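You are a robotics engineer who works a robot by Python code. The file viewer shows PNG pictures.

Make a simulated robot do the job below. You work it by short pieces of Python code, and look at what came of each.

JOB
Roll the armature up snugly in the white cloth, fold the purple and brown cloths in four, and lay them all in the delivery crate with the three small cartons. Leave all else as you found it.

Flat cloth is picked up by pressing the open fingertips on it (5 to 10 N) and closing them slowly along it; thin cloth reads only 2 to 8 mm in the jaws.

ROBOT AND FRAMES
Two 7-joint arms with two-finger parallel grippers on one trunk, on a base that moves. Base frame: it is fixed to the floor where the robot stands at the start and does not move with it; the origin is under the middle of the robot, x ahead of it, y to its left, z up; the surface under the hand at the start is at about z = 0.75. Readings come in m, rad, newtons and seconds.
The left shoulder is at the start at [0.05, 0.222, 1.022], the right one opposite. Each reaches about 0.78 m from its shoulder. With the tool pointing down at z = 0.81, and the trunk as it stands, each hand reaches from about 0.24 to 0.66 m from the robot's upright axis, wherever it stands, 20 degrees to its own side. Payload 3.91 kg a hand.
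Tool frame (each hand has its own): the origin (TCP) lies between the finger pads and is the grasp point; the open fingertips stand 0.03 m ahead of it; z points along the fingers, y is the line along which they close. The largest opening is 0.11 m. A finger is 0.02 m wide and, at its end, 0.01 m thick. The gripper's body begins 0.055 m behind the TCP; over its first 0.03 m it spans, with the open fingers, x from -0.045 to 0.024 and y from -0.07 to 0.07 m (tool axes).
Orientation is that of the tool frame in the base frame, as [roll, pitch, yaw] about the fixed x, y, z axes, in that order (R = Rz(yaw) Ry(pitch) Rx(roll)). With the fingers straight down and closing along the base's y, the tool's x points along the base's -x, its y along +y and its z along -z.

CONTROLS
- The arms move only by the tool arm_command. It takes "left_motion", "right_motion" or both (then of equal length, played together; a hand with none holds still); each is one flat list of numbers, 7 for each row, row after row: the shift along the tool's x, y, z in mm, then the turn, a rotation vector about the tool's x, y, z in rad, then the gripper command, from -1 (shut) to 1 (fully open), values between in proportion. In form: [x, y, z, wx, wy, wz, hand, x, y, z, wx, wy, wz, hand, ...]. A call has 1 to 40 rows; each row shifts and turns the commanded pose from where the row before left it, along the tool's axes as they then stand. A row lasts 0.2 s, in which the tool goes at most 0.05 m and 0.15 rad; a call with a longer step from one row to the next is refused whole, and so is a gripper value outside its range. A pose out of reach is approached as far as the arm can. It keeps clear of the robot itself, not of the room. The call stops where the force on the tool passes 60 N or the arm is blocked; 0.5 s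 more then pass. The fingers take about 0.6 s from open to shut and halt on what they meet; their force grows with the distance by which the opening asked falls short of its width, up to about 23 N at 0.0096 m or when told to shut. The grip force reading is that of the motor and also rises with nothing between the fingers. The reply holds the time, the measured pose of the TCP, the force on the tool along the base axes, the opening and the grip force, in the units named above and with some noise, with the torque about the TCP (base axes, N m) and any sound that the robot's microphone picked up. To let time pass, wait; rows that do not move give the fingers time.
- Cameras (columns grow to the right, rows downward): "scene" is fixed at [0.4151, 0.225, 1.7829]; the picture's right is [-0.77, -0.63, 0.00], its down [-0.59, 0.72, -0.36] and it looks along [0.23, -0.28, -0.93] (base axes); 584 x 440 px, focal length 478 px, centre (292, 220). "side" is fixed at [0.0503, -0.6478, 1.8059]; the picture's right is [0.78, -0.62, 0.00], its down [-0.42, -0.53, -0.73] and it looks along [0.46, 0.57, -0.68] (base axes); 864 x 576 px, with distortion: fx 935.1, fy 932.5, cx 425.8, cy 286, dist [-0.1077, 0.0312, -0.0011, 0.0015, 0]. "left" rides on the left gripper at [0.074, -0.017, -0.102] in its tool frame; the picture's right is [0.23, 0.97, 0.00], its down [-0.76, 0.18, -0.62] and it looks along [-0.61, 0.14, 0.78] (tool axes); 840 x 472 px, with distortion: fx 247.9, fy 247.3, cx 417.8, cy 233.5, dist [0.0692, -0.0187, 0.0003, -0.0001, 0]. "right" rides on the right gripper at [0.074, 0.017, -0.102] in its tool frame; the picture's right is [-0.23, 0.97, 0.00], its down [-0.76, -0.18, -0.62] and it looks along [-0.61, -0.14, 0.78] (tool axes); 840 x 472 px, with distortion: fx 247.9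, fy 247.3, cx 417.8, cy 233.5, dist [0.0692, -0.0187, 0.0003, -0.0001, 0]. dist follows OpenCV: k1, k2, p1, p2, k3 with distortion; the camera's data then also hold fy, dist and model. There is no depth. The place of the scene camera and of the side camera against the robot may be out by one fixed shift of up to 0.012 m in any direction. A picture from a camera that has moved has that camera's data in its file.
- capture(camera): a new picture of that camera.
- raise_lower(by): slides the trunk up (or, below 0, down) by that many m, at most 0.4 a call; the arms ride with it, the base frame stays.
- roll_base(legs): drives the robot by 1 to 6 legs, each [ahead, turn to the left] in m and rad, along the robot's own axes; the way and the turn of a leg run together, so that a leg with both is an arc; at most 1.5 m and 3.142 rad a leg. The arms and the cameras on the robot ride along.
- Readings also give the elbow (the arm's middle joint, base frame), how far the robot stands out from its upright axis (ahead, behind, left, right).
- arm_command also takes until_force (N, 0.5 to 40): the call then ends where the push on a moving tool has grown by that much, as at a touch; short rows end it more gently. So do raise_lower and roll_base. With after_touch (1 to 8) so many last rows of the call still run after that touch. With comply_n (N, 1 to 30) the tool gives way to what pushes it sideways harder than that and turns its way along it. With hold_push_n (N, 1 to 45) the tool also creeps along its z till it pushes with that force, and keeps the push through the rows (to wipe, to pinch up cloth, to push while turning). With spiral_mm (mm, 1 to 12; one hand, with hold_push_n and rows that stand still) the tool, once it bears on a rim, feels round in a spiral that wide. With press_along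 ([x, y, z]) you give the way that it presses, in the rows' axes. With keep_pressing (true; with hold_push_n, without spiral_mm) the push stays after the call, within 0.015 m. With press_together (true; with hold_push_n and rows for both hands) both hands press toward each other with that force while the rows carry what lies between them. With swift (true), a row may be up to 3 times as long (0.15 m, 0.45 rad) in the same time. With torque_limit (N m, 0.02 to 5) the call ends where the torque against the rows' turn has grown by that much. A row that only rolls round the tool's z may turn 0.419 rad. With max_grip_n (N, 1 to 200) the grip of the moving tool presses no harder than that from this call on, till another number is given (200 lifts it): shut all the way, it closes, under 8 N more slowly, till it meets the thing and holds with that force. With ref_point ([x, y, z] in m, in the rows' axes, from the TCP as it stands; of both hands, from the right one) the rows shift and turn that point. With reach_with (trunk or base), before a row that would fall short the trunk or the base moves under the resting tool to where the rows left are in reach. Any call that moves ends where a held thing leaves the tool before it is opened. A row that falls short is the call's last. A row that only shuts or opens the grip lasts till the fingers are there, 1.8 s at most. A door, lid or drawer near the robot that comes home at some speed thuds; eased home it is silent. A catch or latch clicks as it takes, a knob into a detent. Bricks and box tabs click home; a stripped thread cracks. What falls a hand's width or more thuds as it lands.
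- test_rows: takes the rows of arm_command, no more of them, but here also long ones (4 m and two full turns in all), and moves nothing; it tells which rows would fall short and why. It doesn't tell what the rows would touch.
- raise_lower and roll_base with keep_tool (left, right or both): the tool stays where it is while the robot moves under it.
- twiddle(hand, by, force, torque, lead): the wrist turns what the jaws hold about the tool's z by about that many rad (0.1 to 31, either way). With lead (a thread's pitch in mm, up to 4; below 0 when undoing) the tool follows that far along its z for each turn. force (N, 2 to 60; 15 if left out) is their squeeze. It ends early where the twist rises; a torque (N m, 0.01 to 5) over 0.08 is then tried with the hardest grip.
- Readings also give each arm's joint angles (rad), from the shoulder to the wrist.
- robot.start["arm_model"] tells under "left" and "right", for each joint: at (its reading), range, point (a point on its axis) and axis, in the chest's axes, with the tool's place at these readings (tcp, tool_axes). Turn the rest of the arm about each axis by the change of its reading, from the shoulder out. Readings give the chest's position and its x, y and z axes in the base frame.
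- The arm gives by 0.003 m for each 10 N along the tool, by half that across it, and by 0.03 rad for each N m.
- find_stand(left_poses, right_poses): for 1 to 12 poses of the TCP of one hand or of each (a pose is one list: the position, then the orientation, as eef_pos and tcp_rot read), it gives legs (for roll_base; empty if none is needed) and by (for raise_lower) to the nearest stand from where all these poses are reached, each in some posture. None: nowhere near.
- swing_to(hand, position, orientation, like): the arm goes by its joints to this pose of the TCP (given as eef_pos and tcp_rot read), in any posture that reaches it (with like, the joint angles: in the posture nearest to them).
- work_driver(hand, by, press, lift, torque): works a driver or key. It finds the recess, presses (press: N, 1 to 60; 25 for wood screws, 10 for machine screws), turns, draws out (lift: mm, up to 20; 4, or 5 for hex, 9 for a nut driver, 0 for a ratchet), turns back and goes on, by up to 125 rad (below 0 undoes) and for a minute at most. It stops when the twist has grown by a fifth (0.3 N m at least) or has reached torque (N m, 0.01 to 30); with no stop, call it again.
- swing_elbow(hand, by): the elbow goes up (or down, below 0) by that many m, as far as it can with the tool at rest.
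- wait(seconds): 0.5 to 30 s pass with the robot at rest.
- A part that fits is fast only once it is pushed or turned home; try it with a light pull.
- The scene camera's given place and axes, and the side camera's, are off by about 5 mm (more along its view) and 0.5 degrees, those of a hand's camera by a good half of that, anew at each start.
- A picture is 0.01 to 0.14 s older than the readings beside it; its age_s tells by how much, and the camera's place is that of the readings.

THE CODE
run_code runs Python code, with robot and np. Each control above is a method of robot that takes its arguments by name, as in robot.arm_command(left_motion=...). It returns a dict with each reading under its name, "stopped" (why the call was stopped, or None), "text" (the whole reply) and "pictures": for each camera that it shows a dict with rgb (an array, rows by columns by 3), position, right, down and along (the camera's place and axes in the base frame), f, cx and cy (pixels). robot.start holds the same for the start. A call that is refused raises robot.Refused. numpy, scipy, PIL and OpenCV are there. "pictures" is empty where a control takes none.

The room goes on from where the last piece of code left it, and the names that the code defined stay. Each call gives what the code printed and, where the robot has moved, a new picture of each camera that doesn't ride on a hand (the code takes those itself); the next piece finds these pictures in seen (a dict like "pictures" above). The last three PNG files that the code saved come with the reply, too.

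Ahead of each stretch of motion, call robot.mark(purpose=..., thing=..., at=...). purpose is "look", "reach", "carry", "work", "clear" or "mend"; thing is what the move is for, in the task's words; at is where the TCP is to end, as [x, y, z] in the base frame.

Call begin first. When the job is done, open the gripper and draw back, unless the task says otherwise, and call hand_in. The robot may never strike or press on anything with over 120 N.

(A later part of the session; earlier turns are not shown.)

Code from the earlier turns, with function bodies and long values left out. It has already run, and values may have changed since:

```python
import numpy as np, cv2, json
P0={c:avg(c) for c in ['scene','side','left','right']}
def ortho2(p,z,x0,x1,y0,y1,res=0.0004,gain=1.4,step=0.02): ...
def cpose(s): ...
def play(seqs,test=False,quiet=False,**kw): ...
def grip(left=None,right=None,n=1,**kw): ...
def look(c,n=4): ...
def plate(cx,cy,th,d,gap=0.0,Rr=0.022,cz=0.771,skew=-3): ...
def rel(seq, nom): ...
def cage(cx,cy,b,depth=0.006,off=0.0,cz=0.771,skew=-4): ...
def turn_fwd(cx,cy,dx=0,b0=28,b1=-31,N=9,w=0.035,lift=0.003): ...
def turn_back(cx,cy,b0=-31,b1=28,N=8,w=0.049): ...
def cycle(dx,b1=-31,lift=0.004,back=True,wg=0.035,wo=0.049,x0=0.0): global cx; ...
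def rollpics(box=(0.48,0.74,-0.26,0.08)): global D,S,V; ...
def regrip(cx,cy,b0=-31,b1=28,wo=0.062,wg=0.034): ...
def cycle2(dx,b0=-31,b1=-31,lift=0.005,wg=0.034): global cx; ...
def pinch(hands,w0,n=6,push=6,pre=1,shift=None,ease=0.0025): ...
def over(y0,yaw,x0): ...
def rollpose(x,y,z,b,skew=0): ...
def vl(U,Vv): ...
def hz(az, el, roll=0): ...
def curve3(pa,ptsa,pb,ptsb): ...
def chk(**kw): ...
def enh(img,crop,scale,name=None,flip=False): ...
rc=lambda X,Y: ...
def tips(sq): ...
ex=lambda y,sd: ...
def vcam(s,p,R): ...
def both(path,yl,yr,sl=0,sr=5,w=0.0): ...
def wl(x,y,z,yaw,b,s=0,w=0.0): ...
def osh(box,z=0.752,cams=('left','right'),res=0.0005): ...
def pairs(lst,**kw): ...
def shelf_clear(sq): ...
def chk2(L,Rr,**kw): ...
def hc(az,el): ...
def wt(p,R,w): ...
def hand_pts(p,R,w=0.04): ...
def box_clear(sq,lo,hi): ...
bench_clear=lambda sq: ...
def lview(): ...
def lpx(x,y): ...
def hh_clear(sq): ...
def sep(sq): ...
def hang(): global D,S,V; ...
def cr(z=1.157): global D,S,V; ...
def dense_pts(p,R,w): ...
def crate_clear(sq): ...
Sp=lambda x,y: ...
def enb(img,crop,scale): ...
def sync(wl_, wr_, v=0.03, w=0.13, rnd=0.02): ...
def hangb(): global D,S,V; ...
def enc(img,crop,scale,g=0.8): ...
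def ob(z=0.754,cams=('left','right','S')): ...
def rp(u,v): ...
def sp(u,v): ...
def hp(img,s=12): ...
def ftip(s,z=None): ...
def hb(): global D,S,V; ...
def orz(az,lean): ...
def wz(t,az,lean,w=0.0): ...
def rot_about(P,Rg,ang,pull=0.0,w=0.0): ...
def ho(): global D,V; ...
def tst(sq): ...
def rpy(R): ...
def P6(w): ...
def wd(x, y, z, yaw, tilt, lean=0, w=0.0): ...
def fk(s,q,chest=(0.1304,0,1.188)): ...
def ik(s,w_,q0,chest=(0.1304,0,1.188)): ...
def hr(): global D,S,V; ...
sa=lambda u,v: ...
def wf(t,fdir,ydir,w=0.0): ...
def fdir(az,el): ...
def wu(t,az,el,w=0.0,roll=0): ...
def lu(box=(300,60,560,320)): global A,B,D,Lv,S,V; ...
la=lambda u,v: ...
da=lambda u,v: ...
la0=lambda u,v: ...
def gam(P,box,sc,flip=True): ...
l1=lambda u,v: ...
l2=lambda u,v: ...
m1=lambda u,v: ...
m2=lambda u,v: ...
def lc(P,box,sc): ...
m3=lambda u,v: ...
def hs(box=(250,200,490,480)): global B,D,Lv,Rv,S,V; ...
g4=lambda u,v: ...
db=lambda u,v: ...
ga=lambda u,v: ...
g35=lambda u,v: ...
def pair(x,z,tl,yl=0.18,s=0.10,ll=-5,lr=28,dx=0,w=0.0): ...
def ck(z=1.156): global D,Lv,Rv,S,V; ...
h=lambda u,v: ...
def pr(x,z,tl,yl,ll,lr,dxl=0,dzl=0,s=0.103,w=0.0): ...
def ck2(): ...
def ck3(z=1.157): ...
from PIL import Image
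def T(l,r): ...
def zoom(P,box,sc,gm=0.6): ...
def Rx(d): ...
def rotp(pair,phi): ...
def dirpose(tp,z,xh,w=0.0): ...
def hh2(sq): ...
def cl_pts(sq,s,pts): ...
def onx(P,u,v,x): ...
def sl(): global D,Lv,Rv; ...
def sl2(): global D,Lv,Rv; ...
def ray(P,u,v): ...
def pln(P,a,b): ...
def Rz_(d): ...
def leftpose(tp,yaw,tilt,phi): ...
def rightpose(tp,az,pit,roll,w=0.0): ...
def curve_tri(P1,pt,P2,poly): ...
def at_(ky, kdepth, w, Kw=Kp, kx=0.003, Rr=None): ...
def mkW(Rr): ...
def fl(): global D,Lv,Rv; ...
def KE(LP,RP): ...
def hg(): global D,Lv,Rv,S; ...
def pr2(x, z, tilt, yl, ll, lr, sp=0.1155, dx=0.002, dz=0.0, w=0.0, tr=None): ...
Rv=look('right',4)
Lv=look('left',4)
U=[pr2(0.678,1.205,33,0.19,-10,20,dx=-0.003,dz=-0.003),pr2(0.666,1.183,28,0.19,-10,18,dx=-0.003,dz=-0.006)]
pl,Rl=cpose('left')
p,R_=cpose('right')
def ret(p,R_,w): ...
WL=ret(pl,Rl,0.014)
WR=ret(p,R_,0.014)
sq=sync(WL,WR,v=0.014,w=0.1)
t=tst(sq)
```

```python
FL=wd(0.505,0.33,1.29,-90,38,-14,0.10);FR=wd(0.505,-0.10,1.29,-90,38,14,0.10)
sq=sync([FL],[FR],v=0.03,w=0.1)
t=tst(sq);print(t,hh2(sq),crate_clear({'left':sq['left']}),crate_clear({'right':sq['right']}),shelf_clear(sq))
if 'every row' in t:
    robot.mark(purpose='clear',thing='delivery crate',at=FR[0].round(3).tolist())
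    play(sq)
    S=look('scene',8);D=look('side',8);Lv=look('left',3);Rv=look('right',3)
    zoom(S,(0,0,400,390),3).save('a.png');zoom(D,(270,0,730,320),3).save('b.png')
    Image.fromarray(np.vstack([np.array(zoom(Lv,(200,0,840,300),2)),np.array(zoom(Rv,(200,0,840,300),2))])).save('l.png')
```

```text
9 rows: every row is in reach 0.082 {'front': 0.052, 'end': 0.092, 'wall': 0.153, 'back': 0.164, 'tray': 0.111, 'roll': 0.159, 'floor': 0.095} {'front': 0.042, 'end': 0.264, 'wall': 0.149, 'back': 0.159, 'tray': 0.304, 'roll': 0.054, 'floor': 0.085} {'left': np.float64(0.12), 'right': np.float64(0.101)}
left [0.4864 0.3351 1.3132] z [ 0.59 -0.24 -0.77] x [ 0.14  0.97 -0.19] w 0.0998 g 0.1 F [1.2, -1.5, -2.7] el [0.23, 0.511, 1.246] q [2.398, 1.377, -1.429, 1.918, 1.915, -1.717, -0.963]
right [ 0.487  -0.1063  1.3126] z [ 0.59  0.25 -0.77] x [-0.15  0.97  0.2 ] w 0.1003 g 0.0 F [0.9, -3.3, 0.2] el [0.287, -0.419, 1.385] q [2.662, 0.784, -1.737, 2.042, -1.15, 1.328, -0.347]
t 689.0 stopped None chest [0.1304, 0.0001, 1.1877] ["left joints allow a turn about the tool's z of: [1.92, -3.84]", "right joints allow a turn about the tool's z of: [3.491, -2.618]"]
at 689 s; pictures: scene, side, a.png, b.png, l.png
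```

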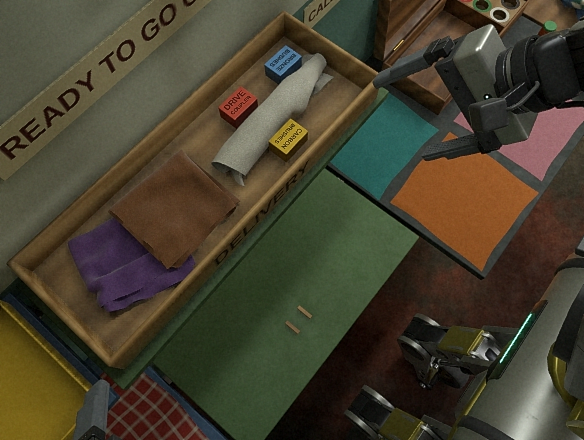

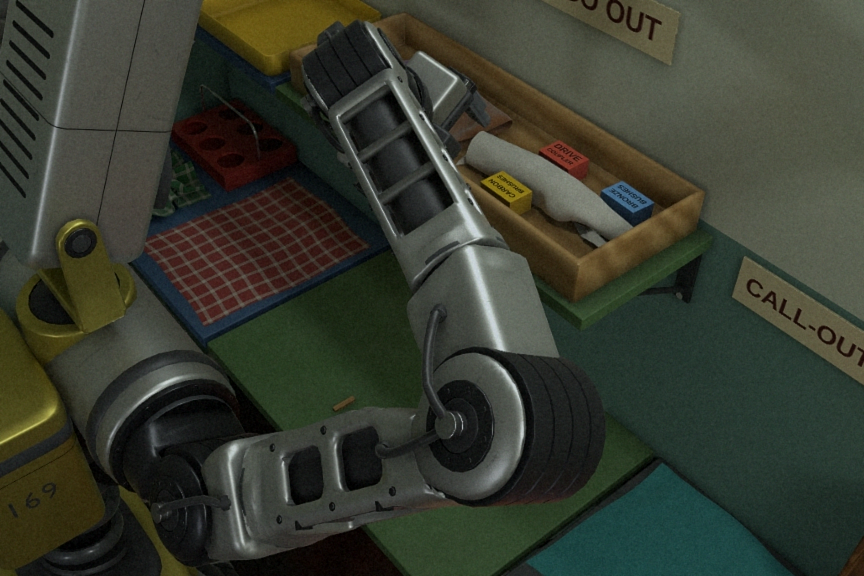

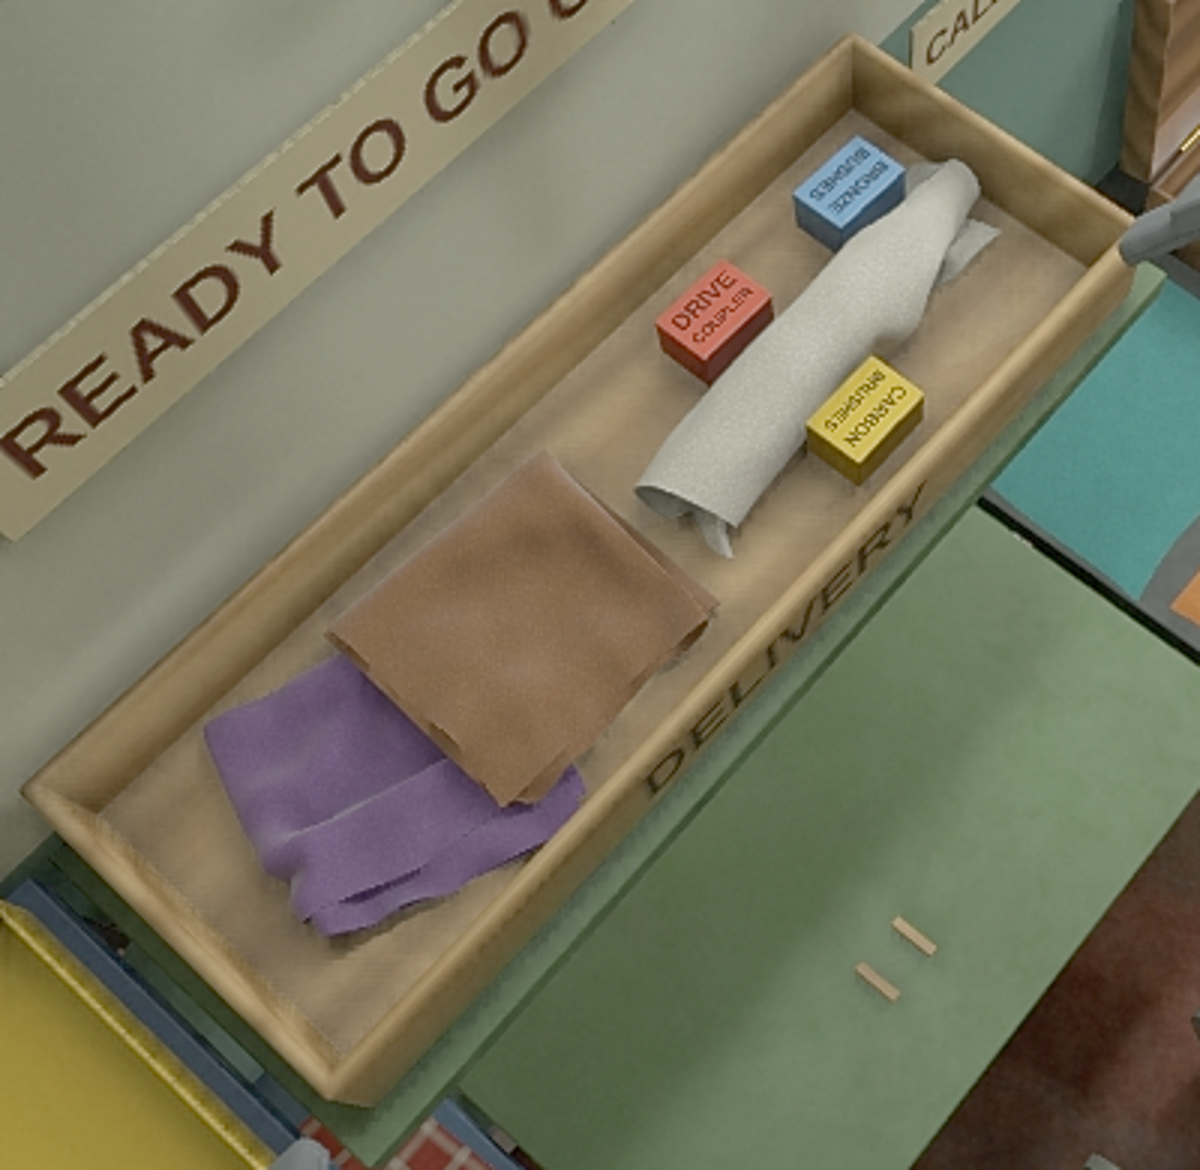

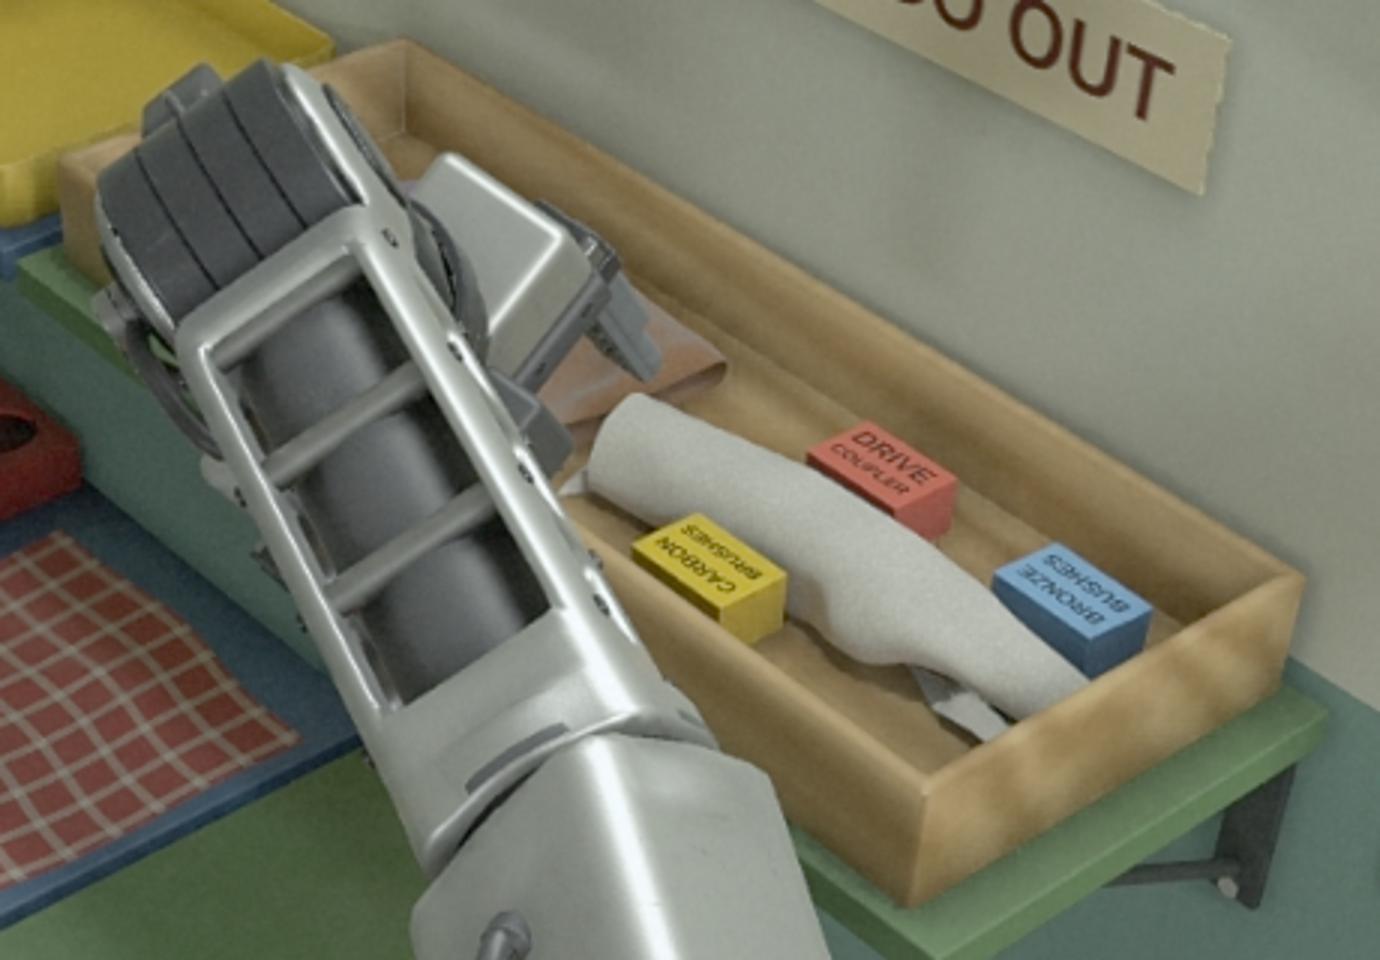

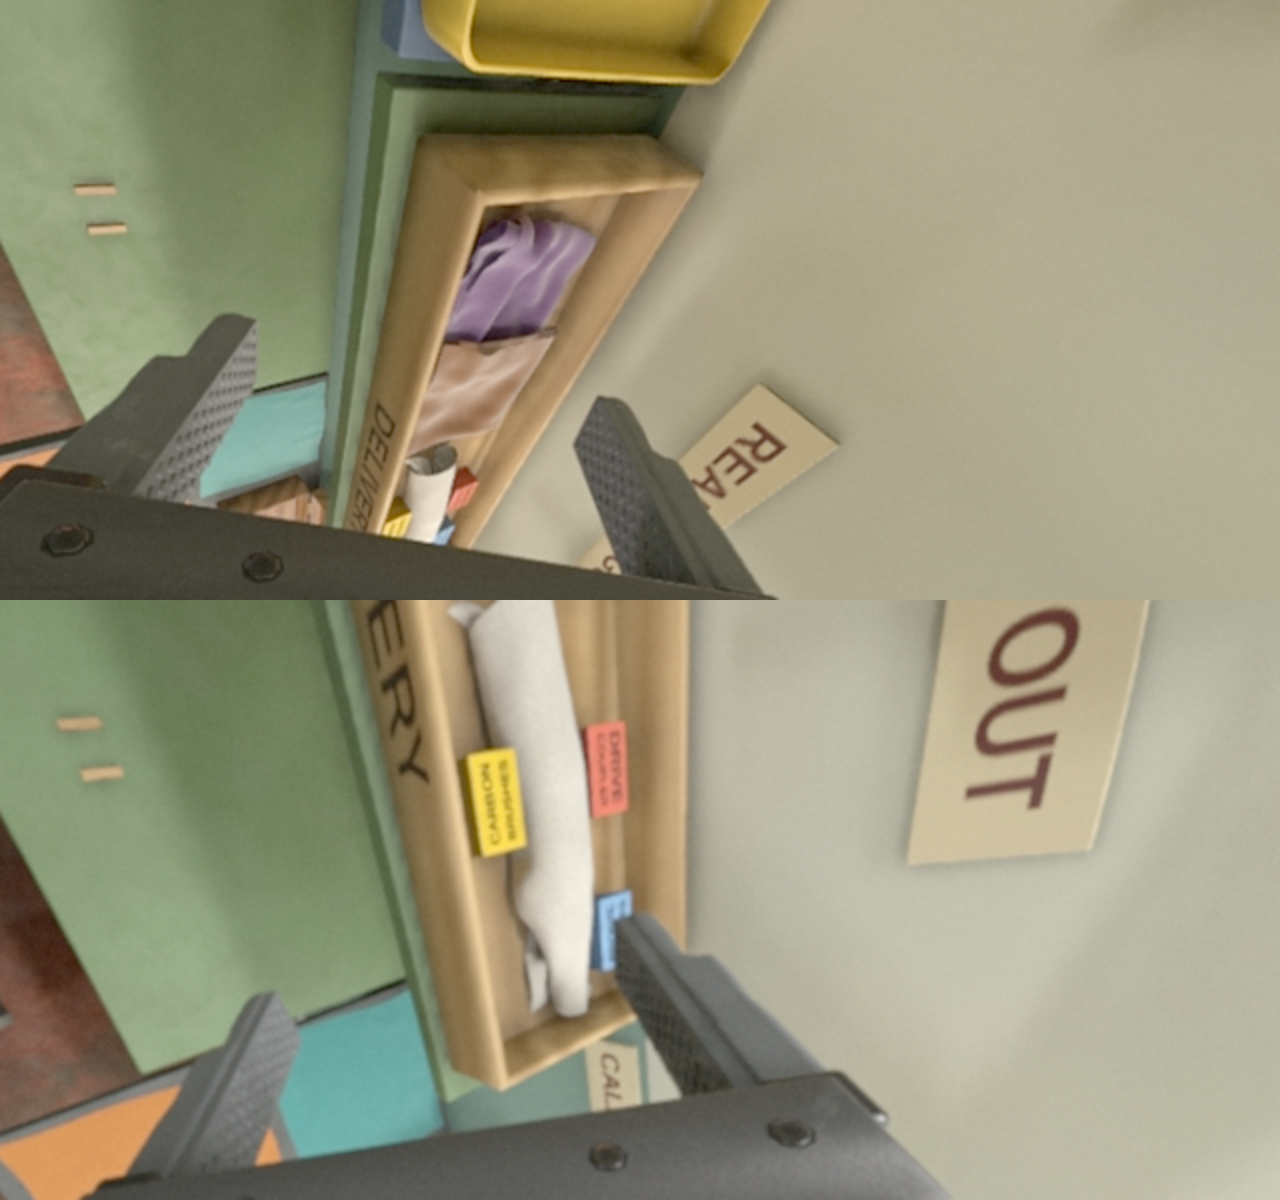

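```python
def two(a,b,box,sc): return np.hstack([np.array(zoom(a,box,sc)),np.array(zoom(b,box,sc))])
Image.fromarray(two(P0['scene'],S,(0,0,584,440),1)).resize((1752,660),Image.LANCZOS).save('a.png')
Image.fromarray(two(P0['side'],D,(0,0,864,576),1)).save('b.png')
Image.fromarray(ortho2(S,1.16,0.58,0.80,0.04,0.33,0.0003)).save('o.png')
```

```text
at 689 s; pictures: a.png, b.png, o.png
```

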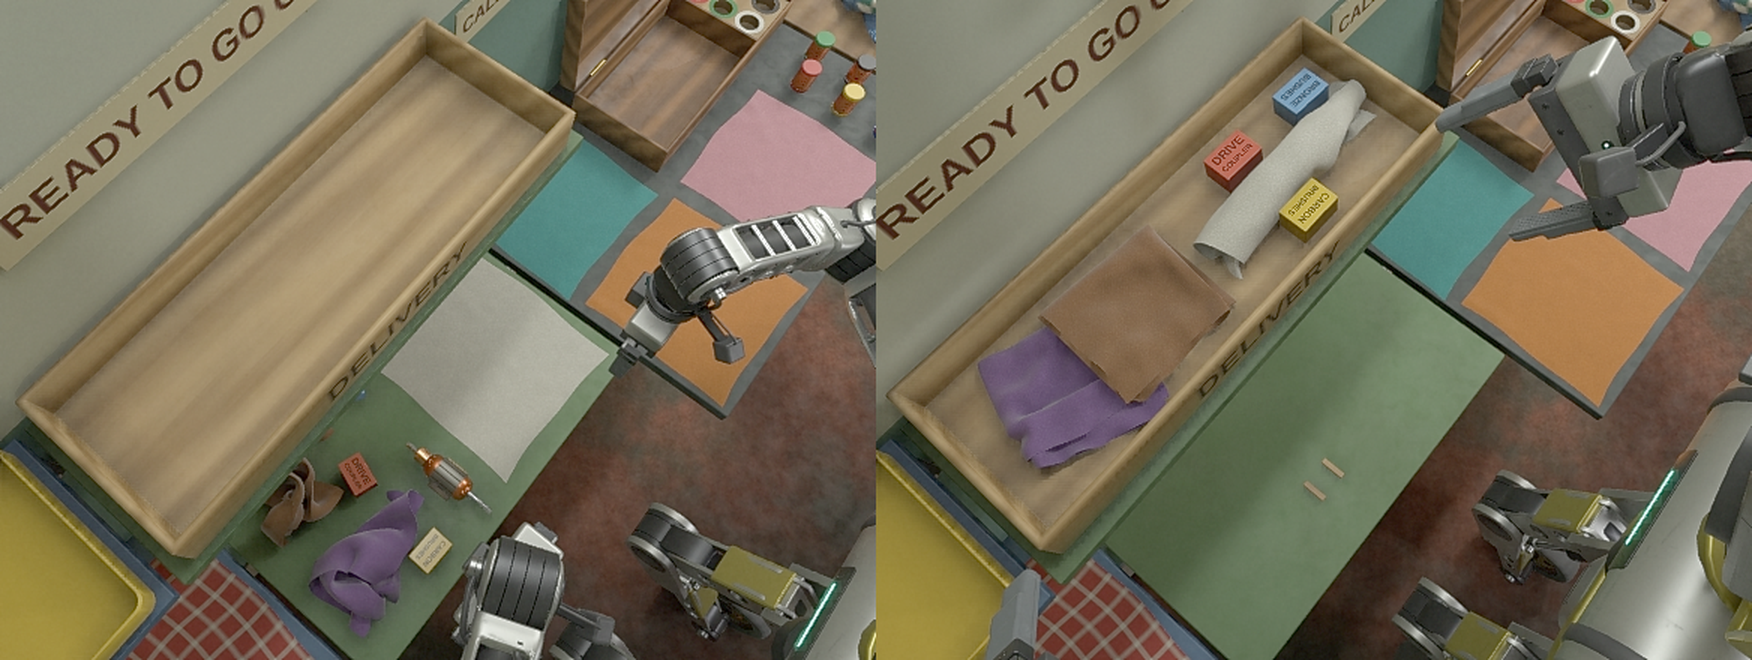

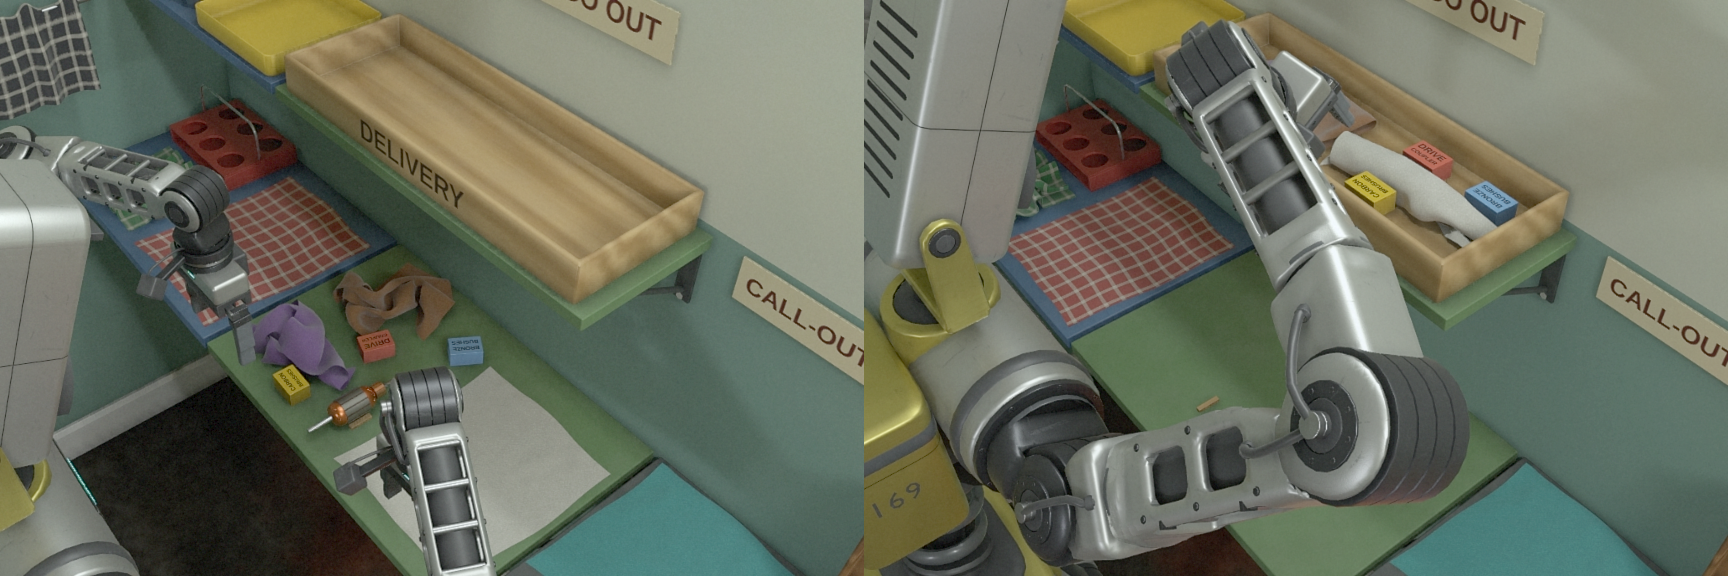

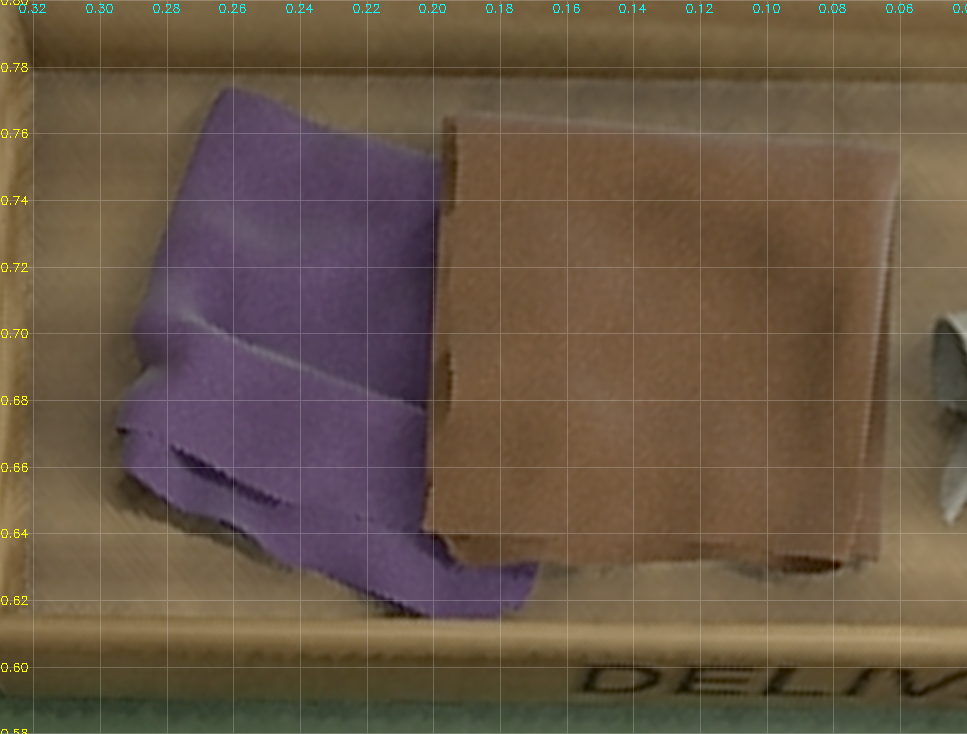

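Request:
hand_in()

```text
Handed in.
```

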